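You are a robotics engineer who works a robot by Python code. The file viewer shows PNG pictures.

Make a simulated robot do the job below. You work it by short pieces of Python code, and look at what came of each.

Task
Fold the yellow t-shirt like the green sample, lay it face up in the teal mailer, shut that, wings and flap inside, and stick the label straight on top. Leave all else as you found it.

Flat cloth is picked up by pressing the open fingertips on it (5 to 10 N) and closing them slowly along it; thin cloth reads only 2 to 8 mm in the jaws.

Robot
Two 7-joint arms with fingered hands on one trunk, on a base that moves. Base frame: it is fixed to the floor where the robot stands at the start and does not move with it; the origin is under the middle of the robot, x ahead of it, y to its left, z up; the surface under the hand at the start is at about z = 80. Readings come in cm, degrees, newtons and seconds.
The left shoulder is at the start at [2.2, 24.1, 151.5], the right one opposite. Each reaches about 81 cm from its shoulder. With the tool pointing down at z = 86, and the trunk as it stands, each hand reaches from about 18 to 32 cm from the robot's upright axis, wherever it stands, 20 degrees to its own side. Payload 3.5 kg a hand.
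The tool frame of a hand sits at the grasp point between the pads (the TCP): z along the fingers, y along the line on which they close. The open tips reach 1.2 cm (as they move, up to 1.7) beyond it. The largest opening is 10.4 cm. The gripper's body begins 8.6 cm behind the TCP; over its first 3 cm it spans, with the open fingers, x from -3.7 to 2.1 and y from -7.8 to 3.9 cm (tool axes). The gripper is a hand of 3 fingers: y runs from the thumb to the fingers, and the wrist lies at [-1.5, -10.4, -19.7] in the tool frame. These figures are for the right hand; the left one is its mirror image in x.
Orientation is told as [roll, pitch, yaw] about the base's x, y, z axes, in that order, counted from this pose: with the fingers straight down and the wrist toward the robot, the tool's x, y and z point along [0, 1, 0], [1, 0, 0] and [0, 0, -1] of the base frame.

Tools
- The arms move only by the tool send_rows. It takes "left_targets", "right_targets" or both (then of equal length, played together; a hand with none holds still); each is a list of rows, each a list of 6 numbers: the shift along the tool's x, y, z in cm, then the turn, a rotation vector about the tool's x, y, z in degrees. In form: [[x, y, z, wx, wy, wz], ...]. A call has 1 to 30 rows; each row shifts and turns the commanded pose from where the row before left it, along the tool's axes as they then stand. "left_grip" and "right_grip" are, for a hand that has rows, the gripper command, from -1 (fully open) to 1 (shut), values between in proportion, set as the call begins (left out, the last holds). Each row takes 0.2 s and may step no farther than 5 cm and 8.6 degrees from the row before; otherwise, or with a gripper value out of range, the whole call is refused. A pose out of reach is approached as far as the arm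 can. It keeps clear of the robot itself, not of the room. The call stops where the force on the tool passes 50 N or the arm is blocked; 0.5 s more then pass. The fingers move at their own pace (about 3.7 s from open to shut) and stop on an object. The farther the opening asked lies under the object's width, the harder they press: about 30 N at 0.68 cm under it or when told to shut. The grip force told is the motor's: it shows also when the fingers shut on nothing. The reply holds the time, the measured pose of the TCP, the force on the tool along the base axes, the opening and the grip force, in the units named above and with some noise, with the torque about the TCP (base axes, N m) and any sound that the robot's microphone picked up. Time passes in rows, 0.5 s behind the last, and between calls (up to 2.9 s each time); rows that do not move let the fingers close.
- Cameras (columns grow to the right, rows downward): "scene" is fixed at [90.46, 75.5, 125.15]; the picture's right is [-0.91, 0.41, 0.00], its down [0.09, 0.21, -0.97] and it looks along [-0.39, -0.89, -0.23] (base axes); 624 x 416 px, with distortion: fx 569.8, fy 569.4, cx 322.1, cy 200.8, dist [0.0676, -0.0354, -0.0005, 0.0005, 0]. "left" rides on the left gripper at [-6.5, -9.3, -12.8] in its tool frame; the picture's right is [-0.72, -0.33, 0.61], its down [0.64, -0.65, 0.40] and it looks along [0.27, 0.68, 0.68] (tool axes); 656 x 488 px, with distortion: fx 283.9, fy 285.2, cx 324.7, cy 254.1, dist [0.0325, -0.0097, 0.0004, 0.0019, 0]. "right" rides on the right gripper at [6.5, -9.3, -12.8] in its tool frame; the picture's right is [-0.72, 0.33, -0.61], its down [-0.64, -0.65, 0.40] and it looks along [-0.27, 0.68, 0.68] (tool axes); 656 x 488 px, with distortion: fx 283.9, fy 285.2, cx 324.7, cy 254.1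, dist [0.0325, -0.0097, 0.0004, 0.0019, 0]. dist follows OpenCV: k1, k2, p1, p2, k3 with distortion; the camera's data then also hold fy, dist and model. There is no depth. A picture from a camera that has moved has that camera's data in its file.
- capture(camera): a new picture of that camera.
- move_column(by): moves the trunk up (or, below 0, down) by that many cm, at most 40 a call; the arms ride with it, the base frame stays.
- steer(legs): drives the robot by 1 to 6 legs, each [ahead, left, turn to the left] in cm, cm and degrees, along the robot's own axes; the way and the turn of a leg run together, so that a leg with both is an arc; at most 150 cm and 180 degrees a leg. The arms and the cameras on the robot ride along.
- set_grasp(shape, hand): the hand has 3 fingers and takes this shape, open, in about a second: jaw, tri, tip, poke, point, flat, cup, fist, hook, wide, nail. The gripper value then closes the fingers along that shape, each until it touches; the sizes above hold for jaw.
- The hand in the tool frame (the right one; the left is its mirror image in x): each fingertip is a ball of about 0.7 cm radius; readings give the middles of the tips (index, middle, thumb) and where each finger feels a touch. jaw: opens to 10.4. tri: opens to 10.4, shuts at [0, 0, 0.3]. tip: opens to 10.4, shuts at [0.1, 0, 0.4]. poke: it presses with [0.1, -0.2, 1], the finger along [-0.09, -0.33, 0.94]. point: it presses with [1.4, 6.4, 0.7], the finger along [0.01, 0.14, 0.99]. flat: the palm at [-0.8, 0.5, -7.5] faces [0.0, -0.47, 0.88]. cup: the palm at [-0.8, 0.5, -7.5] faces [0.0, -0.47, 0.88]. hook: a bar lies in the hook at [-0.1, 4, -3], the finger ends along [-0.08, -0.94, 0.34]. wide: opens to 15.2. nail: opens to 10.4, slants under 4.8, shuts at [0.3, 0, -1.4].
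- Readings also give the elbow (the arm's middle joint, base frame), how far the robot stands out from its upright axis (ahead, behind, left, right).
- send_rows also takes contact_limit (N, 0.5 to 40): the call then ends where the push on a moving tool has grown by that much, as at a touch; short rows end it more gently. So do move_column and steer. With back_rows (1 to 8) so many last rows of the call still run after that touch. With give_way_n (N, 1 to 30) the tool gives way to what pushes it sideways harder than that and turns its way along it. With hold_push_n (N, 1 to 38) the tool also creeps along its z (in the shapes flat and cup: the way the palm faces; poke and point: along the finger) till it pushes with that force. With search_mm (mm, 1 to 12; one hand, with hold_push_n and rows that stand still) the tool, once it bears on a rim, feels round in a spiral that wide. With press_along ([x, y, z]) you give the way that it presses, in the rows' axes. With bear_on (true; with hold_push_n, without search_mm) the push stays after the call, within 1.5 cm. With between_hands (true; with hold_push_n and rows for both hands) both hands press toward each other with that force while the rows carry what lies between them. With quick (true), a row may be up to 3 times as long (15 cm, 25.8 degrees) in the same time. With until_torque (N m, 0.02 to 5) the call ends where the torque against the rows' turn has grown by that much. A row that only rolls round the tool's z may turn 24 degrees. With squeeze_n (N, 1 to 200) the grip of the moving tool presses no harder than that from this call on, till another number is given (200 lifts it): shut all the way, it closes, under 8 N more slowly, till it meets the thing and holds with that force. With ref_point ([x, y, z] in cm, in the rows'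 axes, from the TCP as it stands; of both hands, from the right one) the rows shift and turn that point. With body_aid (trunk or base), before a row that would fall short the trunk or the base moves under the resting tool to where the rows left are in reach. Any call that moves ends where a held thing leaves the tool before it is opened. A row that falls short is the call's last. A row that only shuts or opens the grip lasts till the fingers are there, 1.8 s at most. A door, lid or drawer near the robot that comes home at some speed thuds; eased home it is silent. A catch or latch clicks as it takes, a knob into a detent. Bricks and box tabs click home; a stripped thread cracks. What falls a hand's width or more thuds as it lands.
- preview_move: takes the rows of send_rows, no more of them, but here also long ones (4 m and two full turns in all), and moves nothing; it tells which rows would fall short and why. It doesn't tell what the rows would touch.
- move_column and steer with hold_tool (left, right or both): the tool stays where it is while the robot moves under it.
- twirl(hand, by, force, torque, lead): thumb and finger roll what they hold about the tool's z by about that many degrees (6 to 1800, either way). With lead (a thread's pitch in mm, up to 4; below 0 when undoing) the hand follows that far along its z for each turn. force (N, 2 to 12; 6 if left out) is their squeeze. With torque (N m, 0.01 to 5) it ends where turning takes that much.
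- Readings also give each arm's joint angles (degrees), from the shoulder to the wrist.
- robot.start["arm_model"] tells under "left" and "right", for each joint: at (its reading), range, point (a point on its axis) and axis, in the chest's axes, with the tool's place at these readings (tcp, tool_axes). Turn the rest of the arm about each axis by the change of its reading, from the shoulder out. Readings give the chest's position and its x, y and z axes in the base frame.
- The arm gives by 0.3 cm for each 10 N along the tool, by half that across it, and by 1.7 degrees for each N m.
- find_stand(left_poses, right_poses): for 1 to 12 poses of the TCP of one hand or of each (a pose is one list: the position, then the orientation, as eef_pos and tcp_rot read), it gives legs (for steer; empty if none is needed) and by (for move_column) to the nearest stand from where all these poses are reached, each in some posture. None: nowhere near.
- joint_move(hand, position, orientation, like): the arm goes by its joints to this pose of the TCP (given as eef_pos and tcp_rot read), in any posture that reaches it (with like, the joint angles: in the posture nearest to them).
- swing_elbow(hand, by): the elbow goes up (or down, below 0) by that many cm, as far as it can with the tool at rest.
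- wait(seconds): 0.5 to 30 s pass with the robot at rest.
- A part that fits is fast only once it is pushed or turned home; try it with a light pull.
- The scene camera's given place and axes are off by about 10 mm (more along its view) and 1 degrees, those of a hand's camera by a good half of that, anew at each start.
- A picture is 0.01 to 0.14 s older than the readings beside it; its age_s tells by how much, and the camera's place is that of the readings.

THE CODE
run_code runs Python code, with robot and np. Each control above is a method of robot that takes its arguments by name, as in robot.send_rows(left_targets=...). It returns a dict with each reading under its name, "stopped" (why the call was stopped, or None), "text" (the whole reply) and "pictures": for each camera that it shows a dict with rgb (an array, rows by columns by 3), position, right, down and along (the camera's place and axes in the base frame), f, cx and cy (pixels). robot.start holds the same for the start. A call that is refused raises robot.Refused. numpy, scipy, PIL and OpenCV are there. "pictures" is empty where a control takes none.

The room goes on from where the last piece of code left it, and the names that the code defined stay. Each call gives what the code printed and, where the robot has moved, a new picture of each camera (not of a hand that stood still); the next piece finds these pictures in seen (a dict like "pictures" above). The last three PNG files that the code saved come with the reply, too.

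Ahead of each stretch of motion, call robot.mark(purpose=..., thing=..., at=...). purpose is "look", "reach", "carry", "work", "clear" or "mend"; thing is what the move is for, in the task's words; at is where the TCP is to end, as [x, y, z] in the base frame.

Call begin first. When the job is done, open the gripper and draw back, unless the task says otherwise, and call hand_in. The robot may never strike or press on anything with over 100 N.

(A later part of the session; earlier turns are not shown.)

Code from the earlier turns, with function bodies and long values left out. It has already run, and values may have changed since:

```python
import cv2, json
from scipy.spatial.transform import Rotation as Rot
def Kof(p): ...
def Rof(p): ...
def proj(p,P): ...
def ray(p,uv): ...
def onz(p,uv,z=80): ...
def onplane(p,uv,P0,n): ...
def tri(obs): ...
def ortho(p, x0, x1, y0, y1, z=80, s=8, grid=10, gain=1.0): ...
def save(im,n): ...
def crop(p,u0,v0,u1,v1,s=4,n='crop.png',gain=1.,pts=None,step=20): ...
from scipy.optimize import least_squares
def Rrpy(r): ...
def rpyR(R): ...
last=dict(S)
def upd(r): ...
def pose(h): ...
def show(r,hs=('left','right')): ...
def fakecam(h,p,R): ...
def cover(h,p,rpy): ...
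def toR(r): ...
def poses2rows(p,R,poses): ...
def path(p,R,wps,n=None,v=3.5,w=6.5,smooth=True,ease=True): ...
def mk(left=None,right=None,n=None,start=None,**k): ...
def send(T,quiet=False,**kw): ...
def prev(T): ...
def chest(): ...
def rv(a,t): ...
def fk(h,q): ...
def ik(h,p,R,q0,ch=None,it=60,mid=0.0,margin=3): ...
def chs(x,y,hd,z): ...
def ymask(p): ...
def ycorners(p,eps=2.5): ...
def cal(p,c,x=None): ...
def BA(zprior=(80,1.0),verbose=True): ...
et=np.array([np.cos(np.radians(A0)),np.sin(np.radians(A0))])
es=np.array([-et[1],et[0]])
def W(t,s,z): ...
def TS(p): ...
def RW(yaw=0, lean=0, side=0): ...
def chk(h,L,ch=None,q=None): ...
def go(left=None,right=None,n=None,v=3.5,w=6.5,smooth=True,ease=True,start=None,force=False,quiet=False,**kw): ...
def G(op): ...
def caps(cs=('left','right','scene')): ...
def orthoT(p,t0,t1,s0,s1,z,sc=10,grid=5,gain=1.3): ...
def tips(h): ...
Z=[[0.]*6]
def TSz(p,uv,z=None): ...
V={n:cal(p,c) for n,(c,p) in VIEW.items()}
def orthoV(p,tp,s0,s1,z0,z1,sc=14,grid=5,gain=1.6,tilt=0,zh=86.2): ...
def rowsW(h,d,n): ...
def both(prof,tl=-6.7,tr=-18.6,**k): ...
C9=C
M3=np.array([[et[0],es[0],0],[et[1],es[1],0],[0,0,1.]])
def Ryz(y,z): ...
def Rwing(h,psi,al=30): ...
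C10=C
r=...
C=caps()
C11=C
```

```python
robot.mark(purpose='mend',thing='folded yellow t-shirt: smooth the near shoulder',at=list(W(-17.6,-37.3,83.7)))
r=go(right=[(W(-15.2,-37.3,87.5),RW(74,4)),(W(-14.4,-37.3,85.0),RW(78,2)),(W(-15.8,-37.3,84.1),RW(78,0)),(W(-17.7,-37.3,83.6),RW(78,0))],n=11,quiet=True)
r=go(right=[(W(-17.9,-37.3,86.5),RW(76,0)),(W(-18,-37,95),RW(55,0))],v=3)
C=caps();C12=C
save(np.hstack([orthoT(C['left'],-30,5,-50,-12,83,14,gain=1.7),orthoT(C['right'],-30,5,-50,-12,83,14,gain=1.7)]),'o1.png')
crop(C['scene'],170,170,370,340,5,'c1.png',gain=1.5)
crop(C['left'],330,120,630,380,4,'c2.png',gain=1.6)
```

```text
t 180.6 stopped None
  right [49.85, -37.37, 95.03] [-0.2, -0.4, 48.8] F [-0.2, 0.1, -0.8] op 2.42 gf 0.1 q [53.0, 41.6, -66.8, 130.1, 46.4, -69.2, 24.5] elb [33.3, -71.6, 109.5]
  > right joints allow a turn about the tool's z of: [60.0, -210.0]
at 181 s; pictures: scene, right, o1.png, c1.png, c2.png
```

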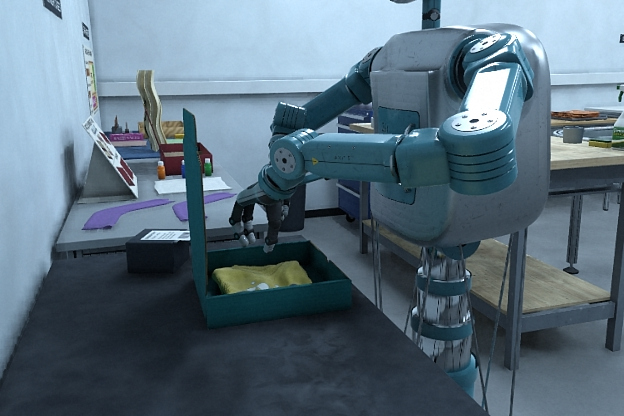

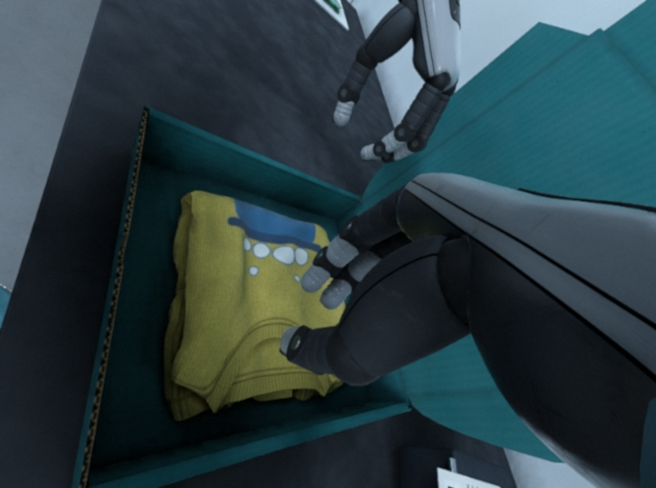

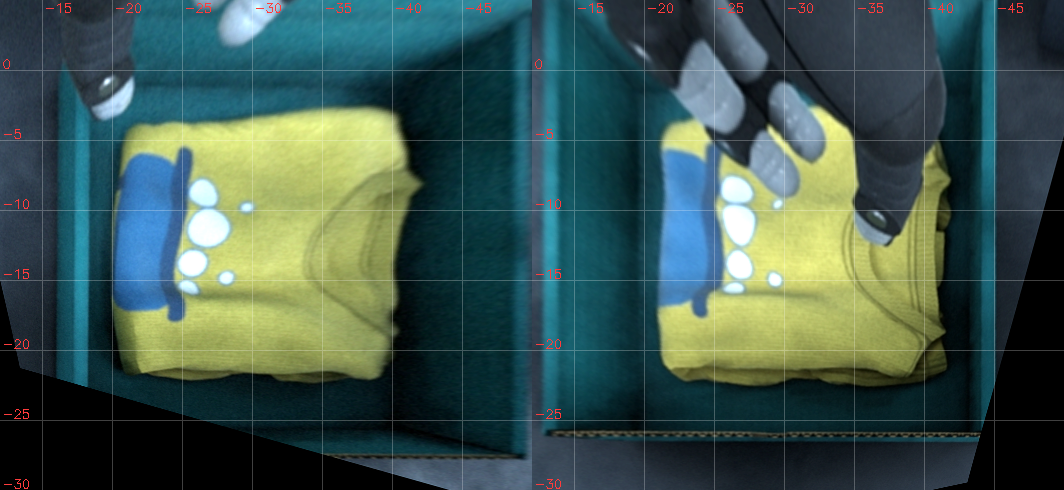

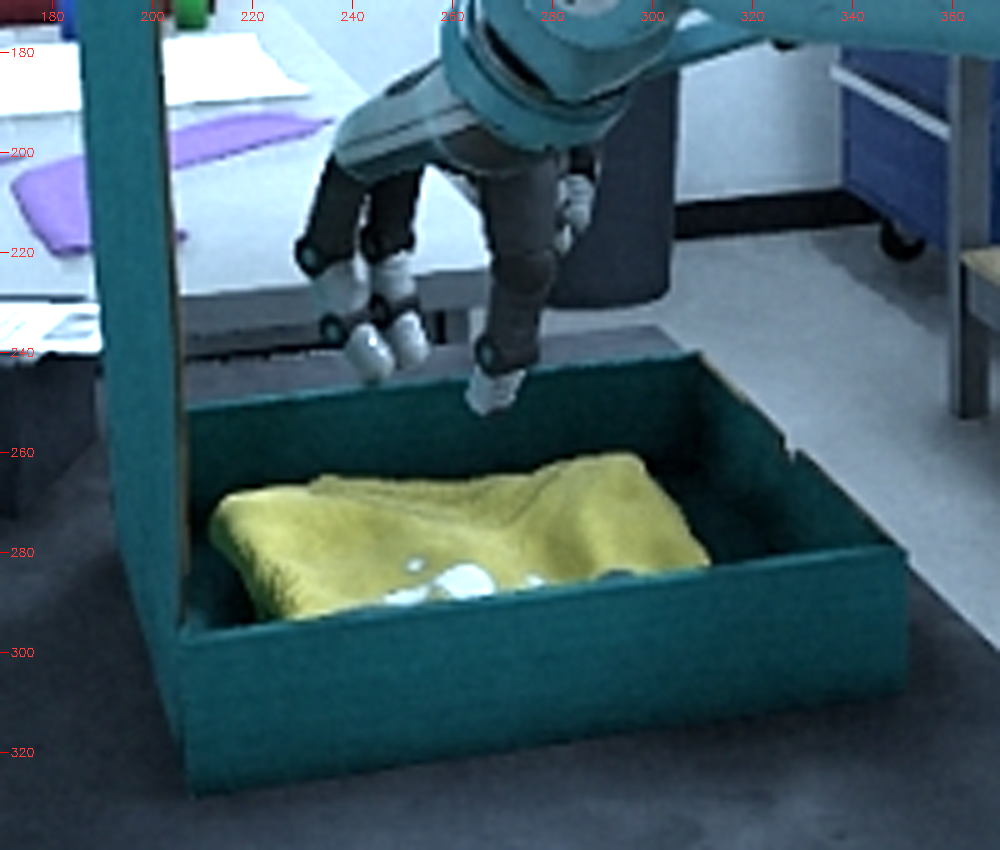

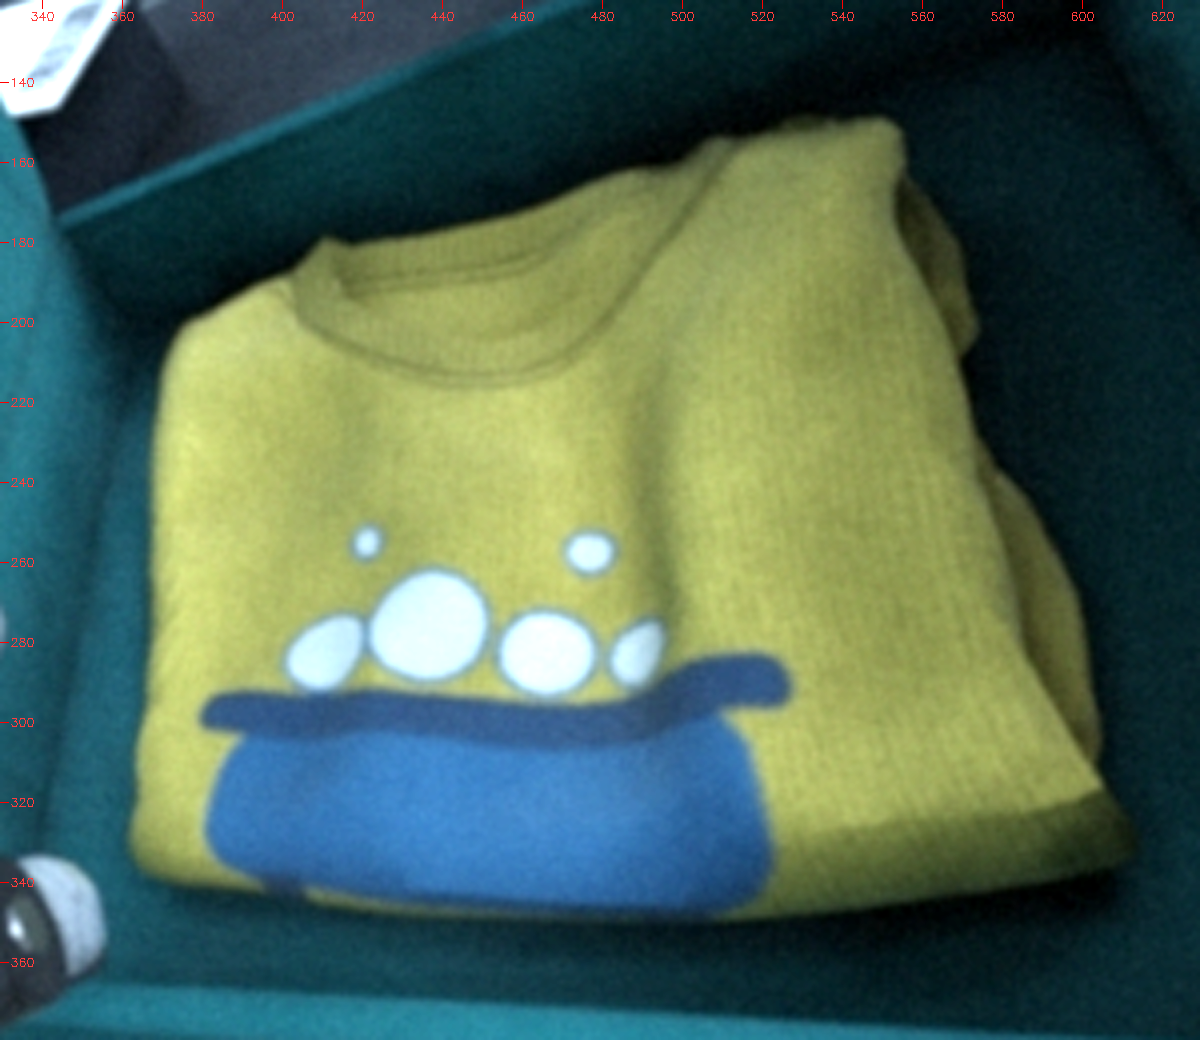

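```python
X,e=tri([(C12['right'],(540,22)),(C10['right'],(545,37)),(C11['right'],(635,42)),(C9['right'],(650,146)),(V['S'],(200,163))]);print('left wing top corner',TS(X).round(2),e)
X,e=tri([(C12['right'],(603,28)),(C10['right'],(610,44)),(V['R2'],(470,3))]);print('lid top left',TS(X).round(2),e)
X,e=tri([(C12['right'],(147,106)),(C10['right'],(163,154)),(C11['right'],(237,130)),(C['scene'],(350.5,279))]);print('box FL',TS(X).round(2),e)
X,e=tri([(C12['left'],(602,63)),(C10['left'],(642,83)),(C9['left'],(506,49)),(C11['right'],(139,468))]);print('box FR',TS(X).round(2),e)
X,e=tri([(C12['right'],(411,410)),(C10['right'],(425,429)),(C11['right'],(471,456))]);print('box BR',TS(X).round(2),e)
ql=last['left_joint angles'];qr=last['right_joint angles']
print('flap');chk('right',[(W(1.2,-36,120),RW(0,-12)),(W(1.6,-36,117),RW(0,-12)),(W(-1,-36,115.6),RW(0,-52)),(W(-3.5,-36,110),RW(0,-60))],q=qr)
print('wing');chk('right',[(W(1.2,-51,108),Rwing('right',10)),(W(1.4,-47.3,106),Rwing('right',10)),(W(-1.3,-46,106),Rwing('right',55)),(W(-3.5,-40.6,106),Rwing('right',60))],q=qr)
chk('left',[(W(1.2,-10.6,108),Rwing('left',10))],q=ql)
```

```text
left wing top corner [  0.97 -13.3  110.9 ] [0.06, 0.05, 0.04, 0.05, 0.09]
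lid top left [  0.98 -18.2  113.32] [0.08, 0.04, 0.08]
box FL [-26.2  -16.63  86.28] [0.11, 0.09, 0.04, 0.06]
box FR [-26.63 -44.29  86.08] [0.02, 0.03, 0.04, 0.05]
box BR [  1.32 -44.62  86.08] [0.1, 0.03, 0.12]
flap
right [  1.2 -36.  120. ] [107.  22. -81.  99.  55. -89.  74.] 0.0 elb [-21. -64. 131.] wr [-13. -38. 137.]
right [  1.6 -36.  117. ] [102.  23. -81. 100.  50. -88.  75.] 0.0 elb [-21. -64. 129.] wr [-13. -38. 134.]
right [ -1.  -36.  115.6] [ 38.   7. -45. 125. -34. -78.  41.] 0.0 elb [-32. -56. 101.] wr [-23. -38. 120.]
right [ -3.5 -36.  110. ] [ 22.  10. -48. 123. -54. -62.  54.] 0.0 elb [-39. -58.  97.] wr [-26. -38. 111.]
wing
right [  1.2 -51.  108. ] [ 40.  54. -31. 104.  76. -39.  58.] 0.0 elb [-37. -78. 111.] wr [-12. -67. 117.]
right [  1.4 -47.3 106. ] [ 39.  49. -33. 105.  66. -39.  64.] 0.0 elb [-36. -76. 109.] wr [-12. -63. 115.]
right [ -1.3 -46.  106. ] [ 17.   7. -20. 129. -18. -77.  95.] 0.0 elb [-41. -58.  96.] wr [-22. -48. 115.]
right [ -3.5 -40.6 106. ] [ 16.  -2. -31. 127. -36. -82. 100.] 0.0 elb [-42. -52.  96.] wr [-24. -40. 115.]
left [  1.2 -10.6 108. ] [ 46.  60. -42. 105.  78. -32.  61.] 0.0 elb [-37.  18. 114.] wr [-12.   5. 117.]
at 181 s; pictures: none, as the robot has not moved
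```

```python
KT,KZ=1.15,113.3;SL,SR=-18.1,-43.65
def Rflap(psi): return RW(0,-psi)
def flap_pose(phi,psi,op,w=3.5,s=-35.5,pinch=True):
    f=np.radians(phi);R=Rflap(psi)
    if pinch: c=W(KT-w*np.sin(f),s,KZ+w*np.cos(f));return c-R@np.array([0,-.1,.35]),R
    c=W(KT-w*np.sin(f)+.85*np.cos(f),s,KZ+w*np.cos(f)+.85*np.sin(f));return c-R@np.array([0,op/2+.65,.38]),R
p0,Rf=flap_pose(0,12,0)
robot.mark(purpose='reach',thing='teal mailer: front flap',at=list(p0))
r=go(right=[(W(-12,-36.3,109),RW(25,-7)),(W(-6,-35.6,119.5),RW(5,-11)),(W(-2.5,-35.5,121),Rf),(p0+[0,0,3.6],Rf),(p0+[0,0,.0],Rf)],
     left=[(W(-8,-11.5,101),Rot.from_matrix(RW(-58,0,10)).as_matrix()@Rot.from_rotvec(.5*Rot.from_matrix(RW(-58,0,10).T@Rwing('left',10)).as_rotvec()).as_matrix()),(W(-3.5,-9.6,106.5),Rwing('left',10)),(W(KT,-10.2,107.8),Rwing('left',10))],
     left_grip=G(3),right_grip=G(3),n=22)
C=caps()
crop(C['scene'],130,50,330,250,5,'c1.png',gain=1.3)
```

```text
t 185.9 stopped None
  left [71.8, -12.75, 107.86] [-60.3, -0.1, 3.7] F [-1.0, -0.3, -6.6] op 3.04 gf 0.0 q [61.8, 65.5, -64.9, 103.9, 84.1, -21.0, 61.8] elb [37.7, 21.0, 118.2]
  right [69.09, -37.86, 117.07] [0.0, -12.0, -6.3] F [-0.2, 1.4, -0.8] op 2.9 gf 0.0 q [95.0, 20.3, -73.1, 100.5, 44.7, -94.0, 71.4] elb [44.7, -62.71, 126.1]
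  > left joints allow a turn about the tool's z of: [0.0, -150.0]
  > right joints allow a turn about the tool's z of: [110.0, -130.0]
at 186 s; pictures: scene, right, left, c1.png
```

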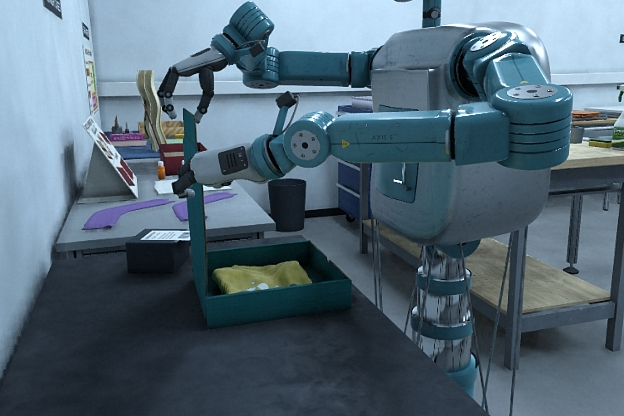

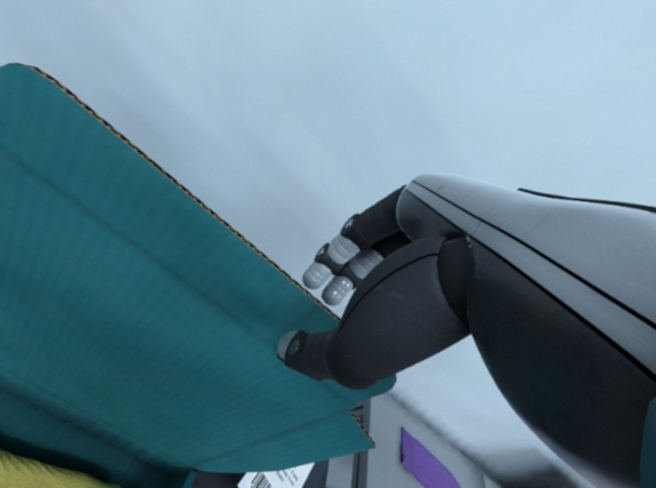

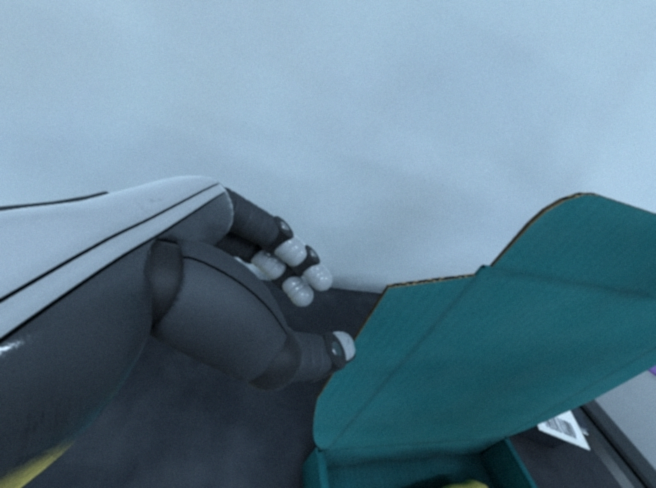

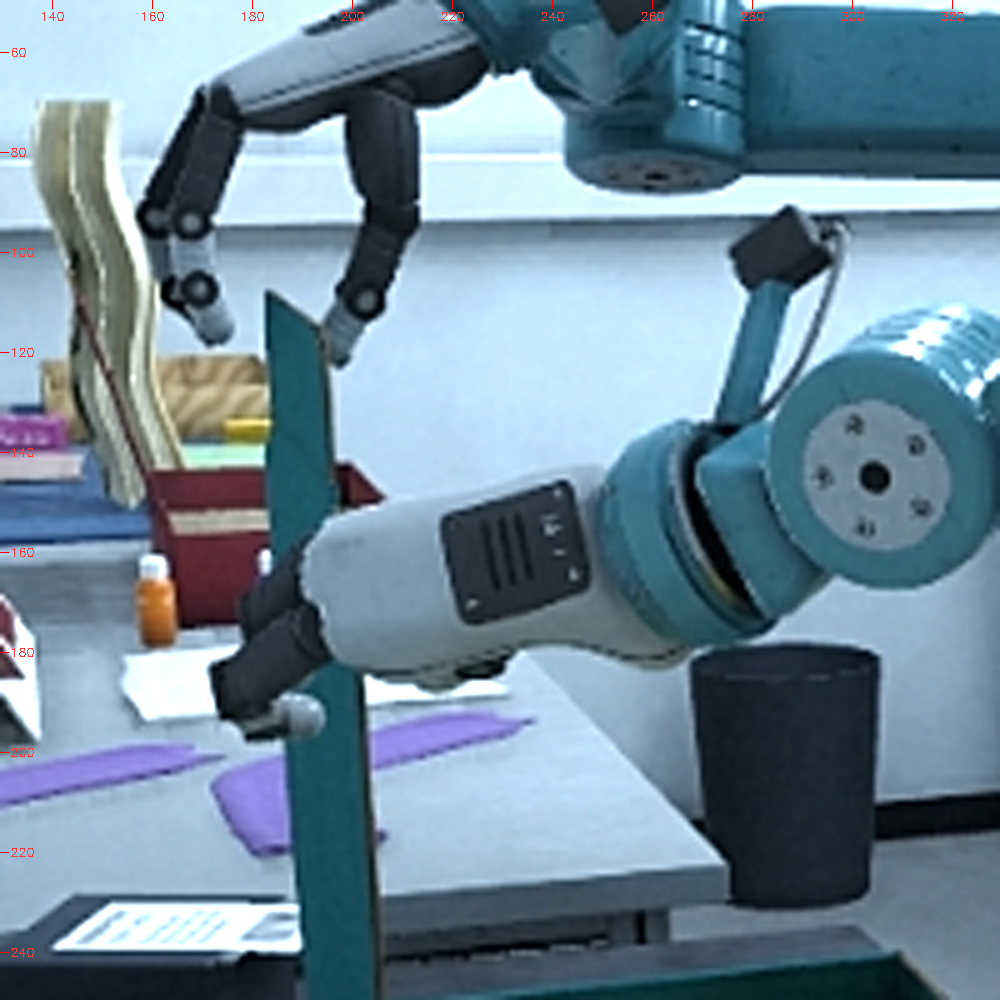

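```python
def sendposes(Pd,start=None,check=True,quiet=False,**kw):
    T={h+'_targets':poses2rows(*(start[h] if start and h in start else pose(h)),L) for h,L in Pd.items()}
    if check:
        t=robot.preview_move(**{k:v[:30] for k,v in T.items()})['text']
        if 'every row is in reach' not in t: print('NOT SENT:',t);raise RuntimeError('reach')
    return send(T,quiet=quiet,**kw)
B=[flap_pose(f,12+f*.9,0) for f in np.linspace(0,50,9)[1:]]
Cc=[flap_pose(f,57+3*i/11,min(4,.3+.56*(i+1)),pinch=False) for i,f in enumerate(np.linspace(50,125,12)[1:])]
print(robot.preview_move(right_targets=poses2rows(*pose('right'),B+Cc))['text'])
robot.mark(purpose='work',thing='teal mailer: crease the front flap',at=list(Cc[-1][0]))
r=send({'right_targets':Z*6},right_grip=1,squeeze_n=9)
r=sendposes({'right':B})
C=caps()
crop(C['scene'],130,50,330,250,5,'c1.png',gain=1.3)
```

```text
every row is in reach
right fingertips at the last pose, as now bent (base frame): [[65.6, -37.0, 111.6], [65.4, -38.6, 111.6], [63.2, -37.3, 107.7]]
t 188.7 stopped None
  right [69.1, -37.86, 117.05] [0.0, -11.9, -6.3] F [-0.5, 1.7, -0.9] op 0.0 gf 9.3 q [95.0, 20.3, -73.1, 100.5, 44.7, -94.0, 71.4] elb [44.7, -62.71, 126.1]
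  > left_mean force: [-0.65, -0.18, -6.34]
  > right_mean force: [-0.45, 1.4, -1.04]
  > right_touch: [[0.65, 0.23, 0.26], [-1.1, 0.22, 0.24], [-0.05, -0.21, 0.47]]
  > right joints allow a turn about the tool's z of: [110.0, -130.0]
t 190.7 stopped None
  right [65.99, -37.59, 116.43] [0.1, -57.0, -6.1] F [-1.5, -1.1, 11.5] op 0.0 gf 9.0 q [88.3, 24.6, -97.8, 125.4, -14.5, -101.8, 94.3] elb [43.7, -64.6, 121.3]
  > right_touch: [[0.69, 1.38, -0.76], [-1.1, 0.52, 0.19], [-0.05, -0.11, 0.59]]
  > right joints allow a turn about the tool's z of: [80.0, -110.0]
at 191 s; pictures: scene, right, c1.png
```

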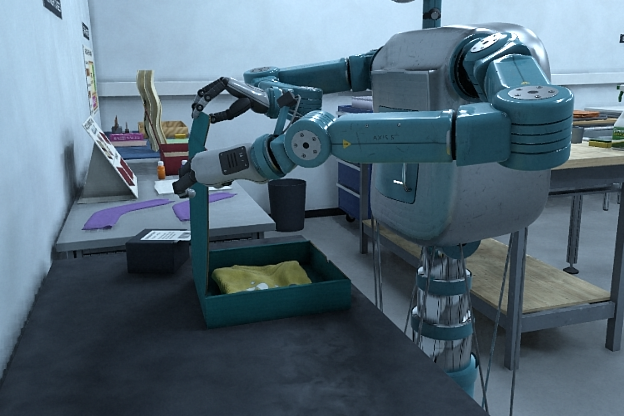

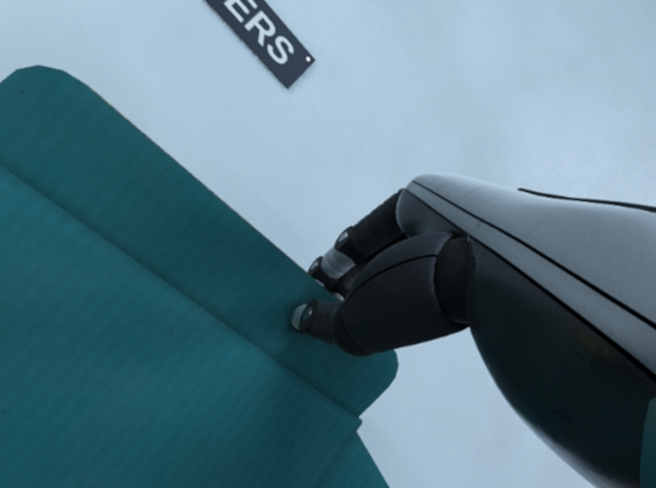

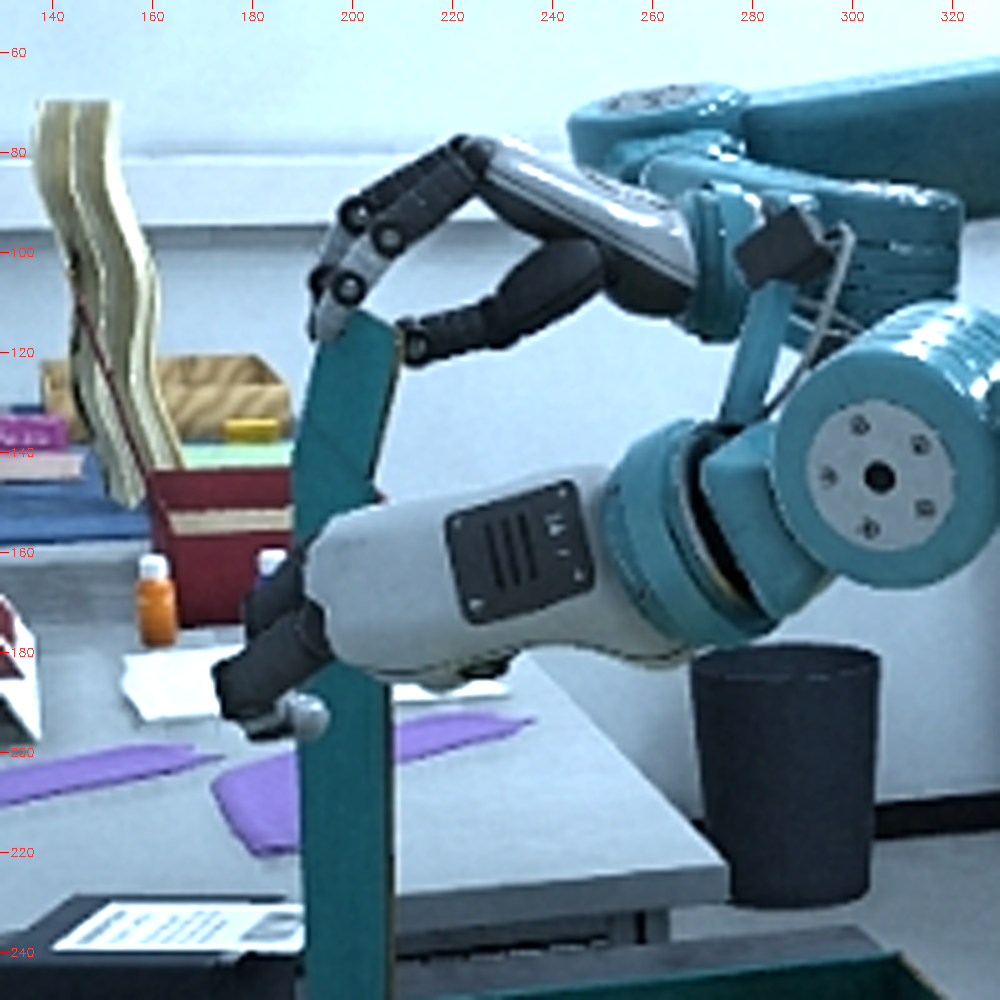

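```python
B2=[flap_pose(f,58,0) for f in(57,64,71,78)]
r=sendposes({'right':B2},contact_limit=15)
print(r['right_torque'],r['right_fingertips'])
C=caps()
crop(C['scene'],130,50,330,250,5,'c1.png',gain=1.3)
```

```text
t 192.1 stopped None
  right [65.41, -37.45, 114.59] [0.6, -59.3, -6.8] F [-1.5, -0.8, 14.6] op 0.0 gf 8.9 q [85.4, 23.8, -100.9, 124.8, -20.9, -103.4, 95.9] elb [43.6, -64.2, 119.7]
  > right_touch: [[0.63, 0.89, 0.51], [-1.18, 0.81, 0.62], [-0.04, 0.48, 0.19]]
  > right joints allow a turn about the tool's z of: [80.0, -120.0]
[-0.08, -0.08, -0.05] [[0.62, 1.23, 0.43], [-1.16, 1.23, 0.7], [-0.13, -0.11, 0.05]]
at 192 s; pictures: scene, right, c1.png
```

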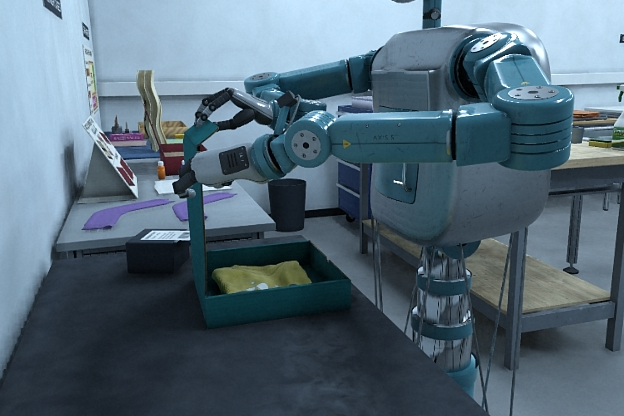

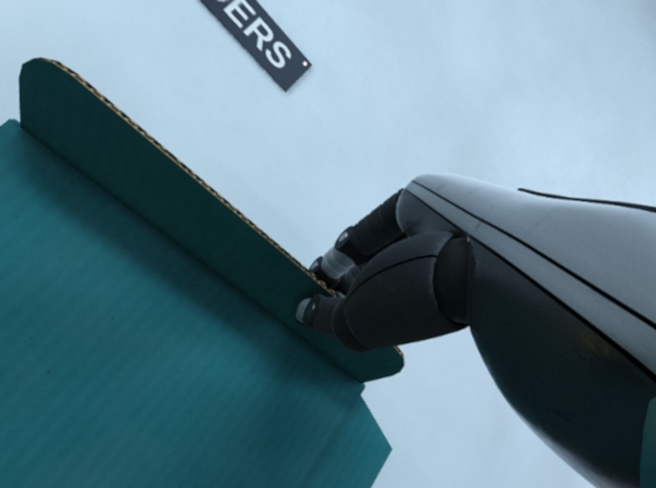

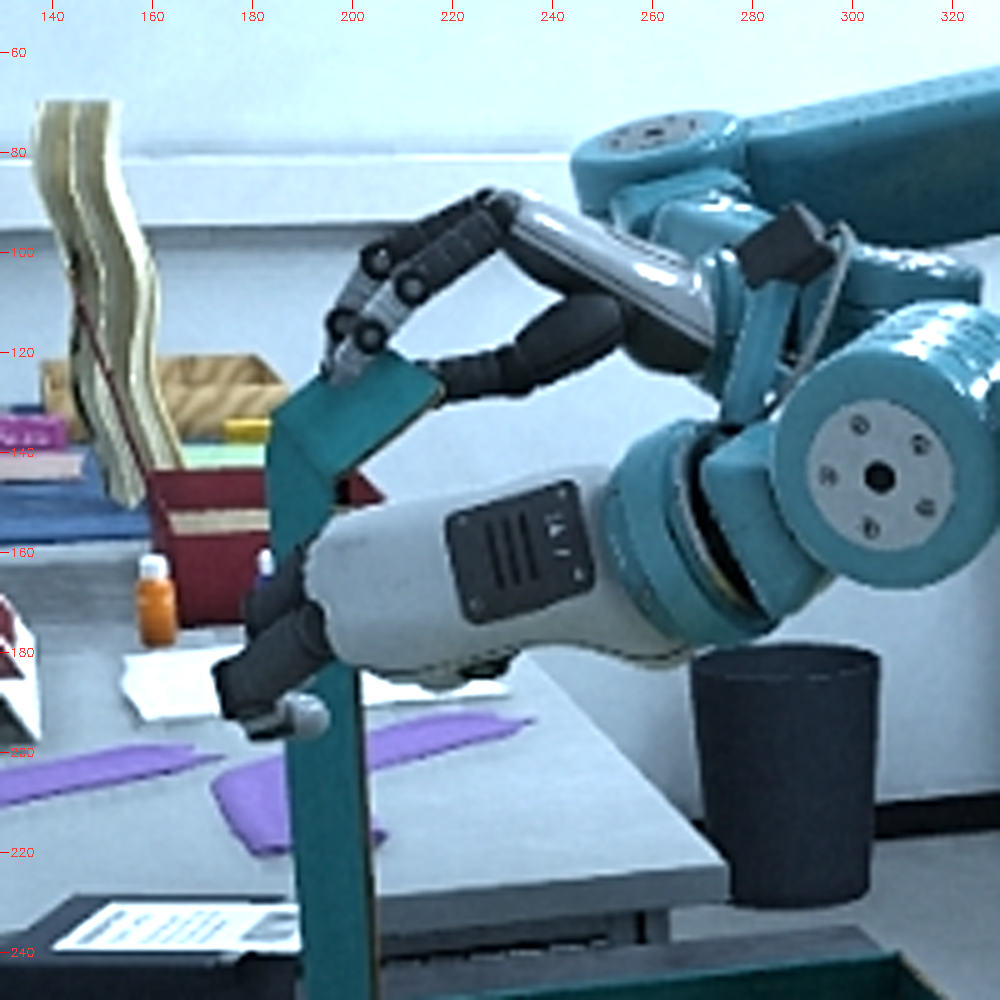

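```python
Cc=[flap_pose(f,58,min(4,.3+.56*(i+1)),pinch=False) for i,f in enumerate(np.linspace(78,128,11)[1:])]
r=sendposes({'right':Cc},right_grip=G(4))
print(r['right_torque'],r['right_fingertips'],TS(tips('right')).round(2))
C=caps()
crop(C['scene'],130,50,330,250,5,'c1.png',gain=1.3)
```

```text
t 194.7 stopped None
  right [64.0, -37.41, 109.11] [-0.4, -56.5, -5.7] F [-1.5, 0.0, 5.6] op 3.88 gf 0.1 q [80.5, 23.2, -105.5, 123.8, -24.7, -104.5, 98.7] elb [43.1, -63.9, 117.0]
  > right_touch: [[1.03, 2.29, -7.14], -, -]
  > right joints allow a turn about the tool's z of: [80.0, -120.0]
[0.1, 0.13, -0.05] [[0.65, 2.64, 0.4], [-1.08, 2.74, 0.4], [0.0, -2.76, 0.37]] [[ -2.14 -34.89 111.09]
 [ -2.08 -36.62 111.18]
 [ -5.15 -35.57 106.6 ]]
at 195 s; pictures: scene, right, c1.png
```

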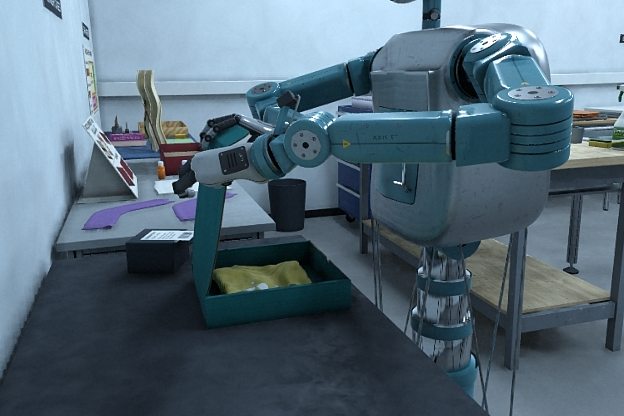

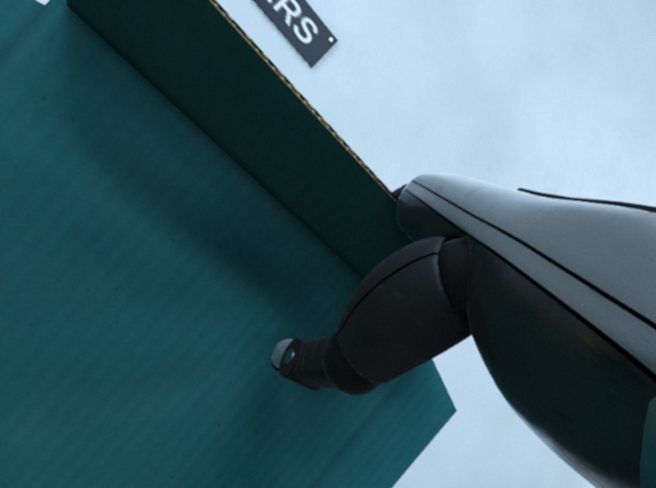

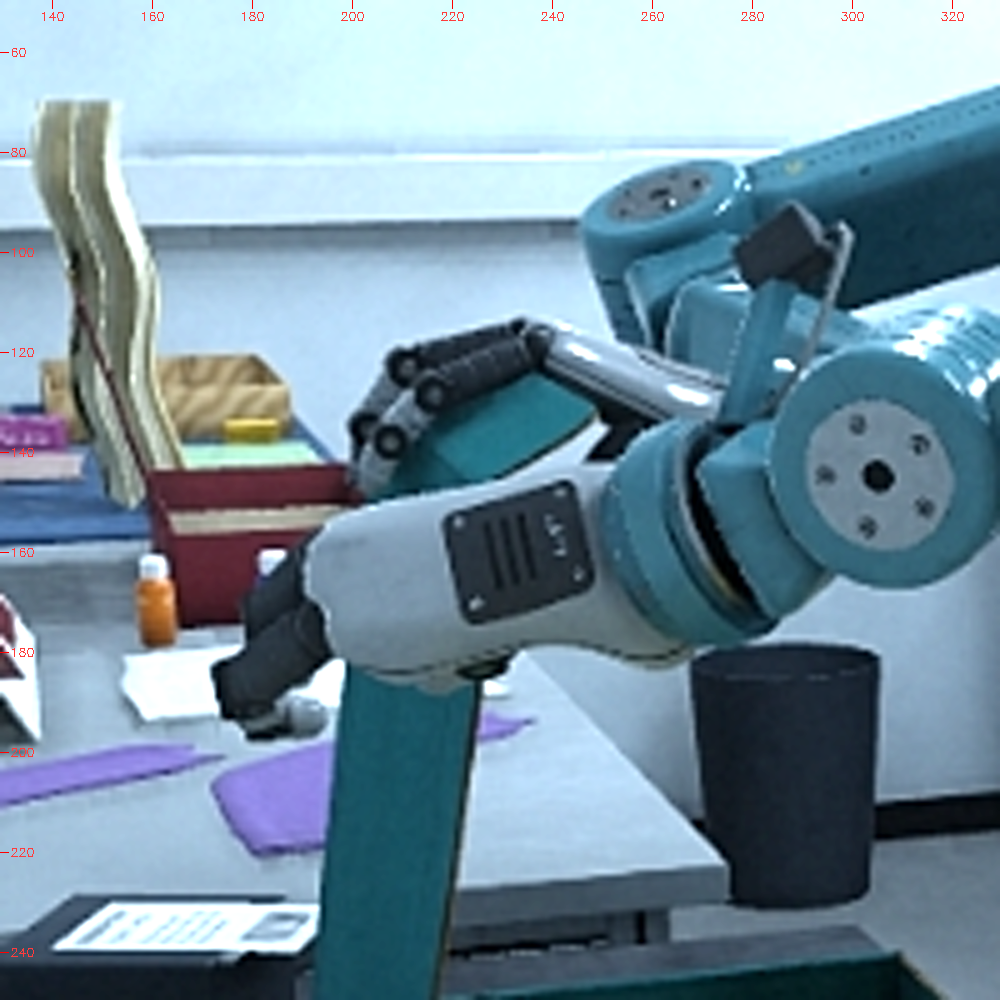

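```python
BX=dict(t=1.15,z=86.35,s=-30.9,yaw=0.)
def boxpts(th,fl,wl,wr,B=None):
    B=B or BX;T=np.radians(th);a=np.array([-np.cos(T),0,np.sin(T)]);n=np.array([-np.sin(T),0,-np.cos(T)]);e=np.array([0,1.,0]);H=np.array([0,0,0.])
    L=26.95;hw=12.8;P={}
    f=np.radians(fl);df=a*np.cos(f)+n*np.sin(f)
    P['lid']=[H+e*hw,H+e*hw+a*L,H-e*hw+a*L,H-e*hw,H+e*hw]
    P['flap']=[H+a*L+e*y+df*w for y,w in[(12.35,0),(12.35,3.3),(11.8,4.6),(10.4,5.2),(-10.4,5.2),(-11.8,4.6),(-12.35,3.3),(-12.35,0)]]
    for nm,sg,ang in(('wl',1,wl),('wr',-1,wr)):
        g=np.radians(ang);dw=sg*e*np.cos(g)+n*np.sin(g)
        P[nm]=[H+sg*e*hw+a*x+dw*w for x,w in[(.2,.3),(1.3,1.4),(4.5,3.0),(11.5,4.85),(24.55,4.85),(26.2,0)]]
    P['rim']=[np.array(x) for x in[(0,14.15,-.2),(-27.35,14.15,-.2),(-27.35,-13.85,-.2),(0,-13.85,-.2)]]
    P['rimin']=[np.array(x) for x in[(0,13.15,-.2),(-27.05,13.15,-.2),(-27.05,-13.0,-.2),(0,-13.0,-.2)]]
    Rz=Rot.from_euler('z',B['yaw'],degrees=True).as_matrix();o=np.array([B['t'],B['s'],B['z']])
    return {k:np.array([W(*(o+Rz@x)) for x in v]) for k,v in P.items()}
def overlay(p,P,box=None,s=2,gain=1.4):
    u0,v0,u1,v1=box or(0,0,p['rgb'].shape[1],p['rgb'].shape[0])
    im=crop(p,u0,v0,u1,v1,s,None,gain=gain,step=40 if s<4 else 20)
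    for k,v in P.items():
        Q=np.concatenate([np.linspace(v[i],v[i+1],12) for i in range(len(v)-1)]);uv=proj(p,Q)
        for u,w in uv:
            if np.isfinite(u) and abs(u)<3000 and abs(w)<3000: cv2.circle(im,(int((u-u0+.5)*s),int((w-v0+.5)*s)),1,(255,60,255) if k!='flap' else (255,255,0),-1)
    return im
def fitang(obs,x0,free):
    def res(x):
        v=list(x0)
        for i,j in enumerate(free): v[j]=x[i]
        P=boxpts(*v);return np.concatenate([proj(c,P[k][i])[0]-uv for c,k,i,uv in obs])
    s=least_squares(res,[x0[j] for j in free]);v=list(x0)
    for i,j in enumerate(free): v[j]=round(float(s.x[i]),1)
    return v,s.fun.round(1)
v,e=fitang([(C['right'],'wr',4,(456,410)),(C['right'],'lid',1,(66,4))],[80,45,0,0],[0]);print(v,e)
def flapfit(c,uvs,th):
    def res(x):
        Q=proj(c,boxpts(th,x[0],0,0)['flap'][3:5]);F=boxpts(th,x[0],0,0)['flap'];Q=proj(c,np.linspace(F[3],F[4],200));Q=Q[np.isfinite(Q[:,0])]
        return [np.min(np.linalg.norm(Q-u,axis=1)) for u in uvs]
    best=min(range(0,140),key=lambda f:np.sum(np.square(res([f]))));return best,np.round(res([best]),1)
fl,e=flapfit(C['right'],[(215,3),(305,100),(393,195)],v[0]);print(fl,e)
P=boxpts(v[0],fl,0,0)
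save(overlay(C['right'],P),'c1.png');save(overlay(C['scene'],P,(150,90,370,340),4),'c2.png');save(overlay(C['left'],P),'c3.png')
```

```text
[79.4, 45, 0, 0] [-5.7 -5.2 -1.6 -4.4]
49 [2.3 1.3 0.7]
at 195 s; pictures: c1.png, c2.png, c3.png
```

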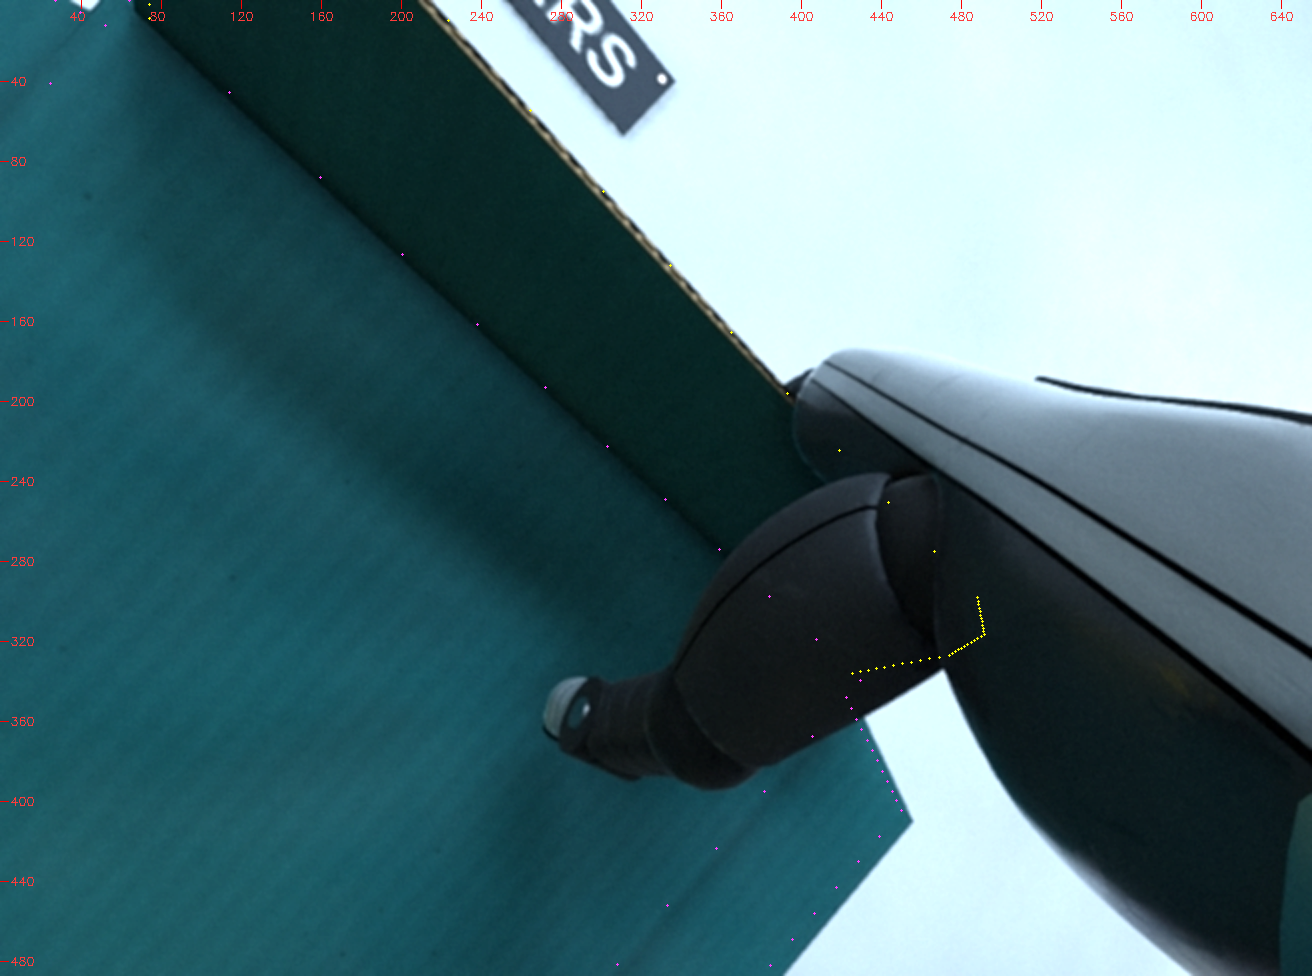

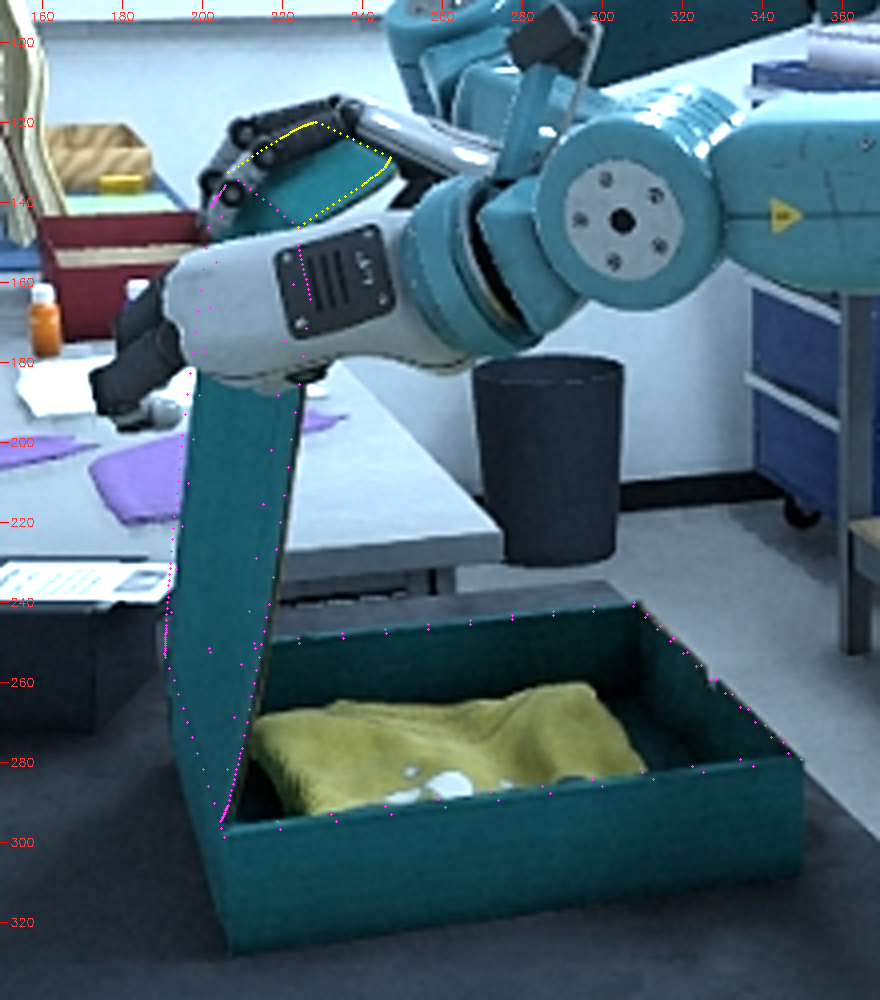

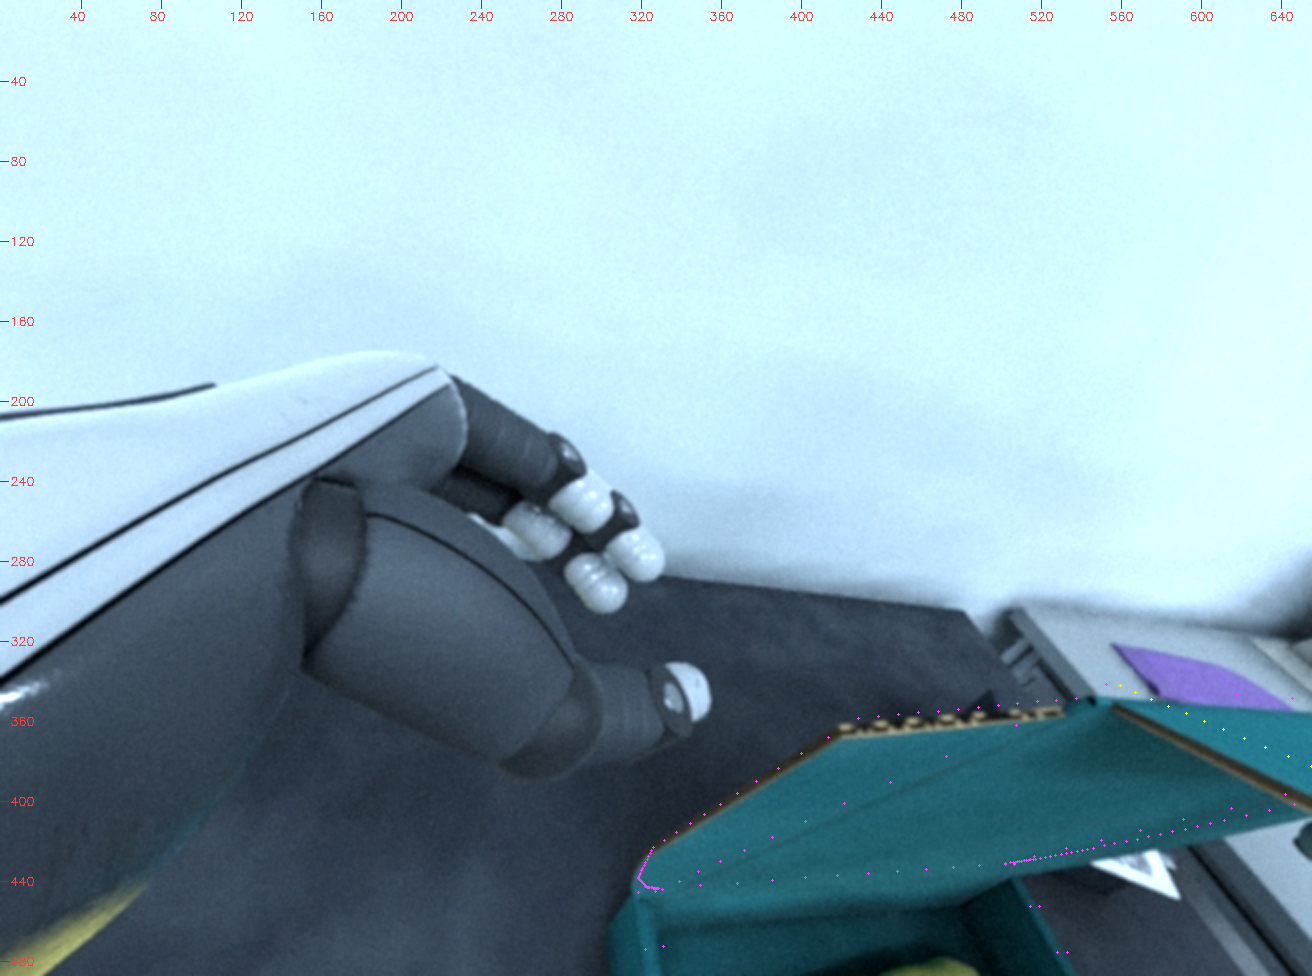

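```python
BX.update(t=1.0,z=86.25)
def lidframe(th):
    T=np.radians(th);return np.array([-np.cos(T),np.sin(T)]),np.array([-np.sin(T),-np.cos(T)])
def flap_pt(th,phi,w,off=0.,L=26.9):
    a,n=lidframe(th);f=np.radians(phi);d=a*np.cos(f)+n*np.sin(f);o=a*np.sin(f)-n*np.cos(f)
    return np.array([BX['t'],BX['z']])+a*L+d*w+o*off
def tcp_at(c,psi,loc,s=-35.5):
    R=Rflap(psi);return W(c[0],s,c[1])-R@np.array(loc),R
p,R=pose('right');ts=TS(p)
tgt=tcp_at(flap_pt(80,42,3.9),58,[0,0,.35]);print(ts,TS(tgt[0]))
robot.mark(purpose='mend',thing='teal mailer: grip the front flap again',at=list(tgt[0]))
r=go(right=[(W(ts[0]-.2,-35.5,ts[2]+3.2),Rflap(58)),(W(ts[0]-1.8,-35.5,ts[2]+4.9),Rflap(58)),tgt],n=7)
C=caps()
crop(C['scene'],150,50,350,250,5,'c1.png',gain=1.3)
```

```text
[ -3.93333247 -35.55274667 109.11      ] [ -7.04119475 -35.5        115.32788005]
t 196.6 stopped None
  right [61.08, -37.05, 115.09] [-0.6, -58.0, -5.9] F [0.5, -0.3, -0.3] op 3.99 gf 0.1 q [82.8, 22.5, -98.8, 133.2, -22.4, -112.1, 89.6] elb [43.6, -63.6, 118.4]
  > right joints allow a turn about the tool's z of: [70.0, -120.0]
at 197 s; pictures: scene, right, c1.png
```

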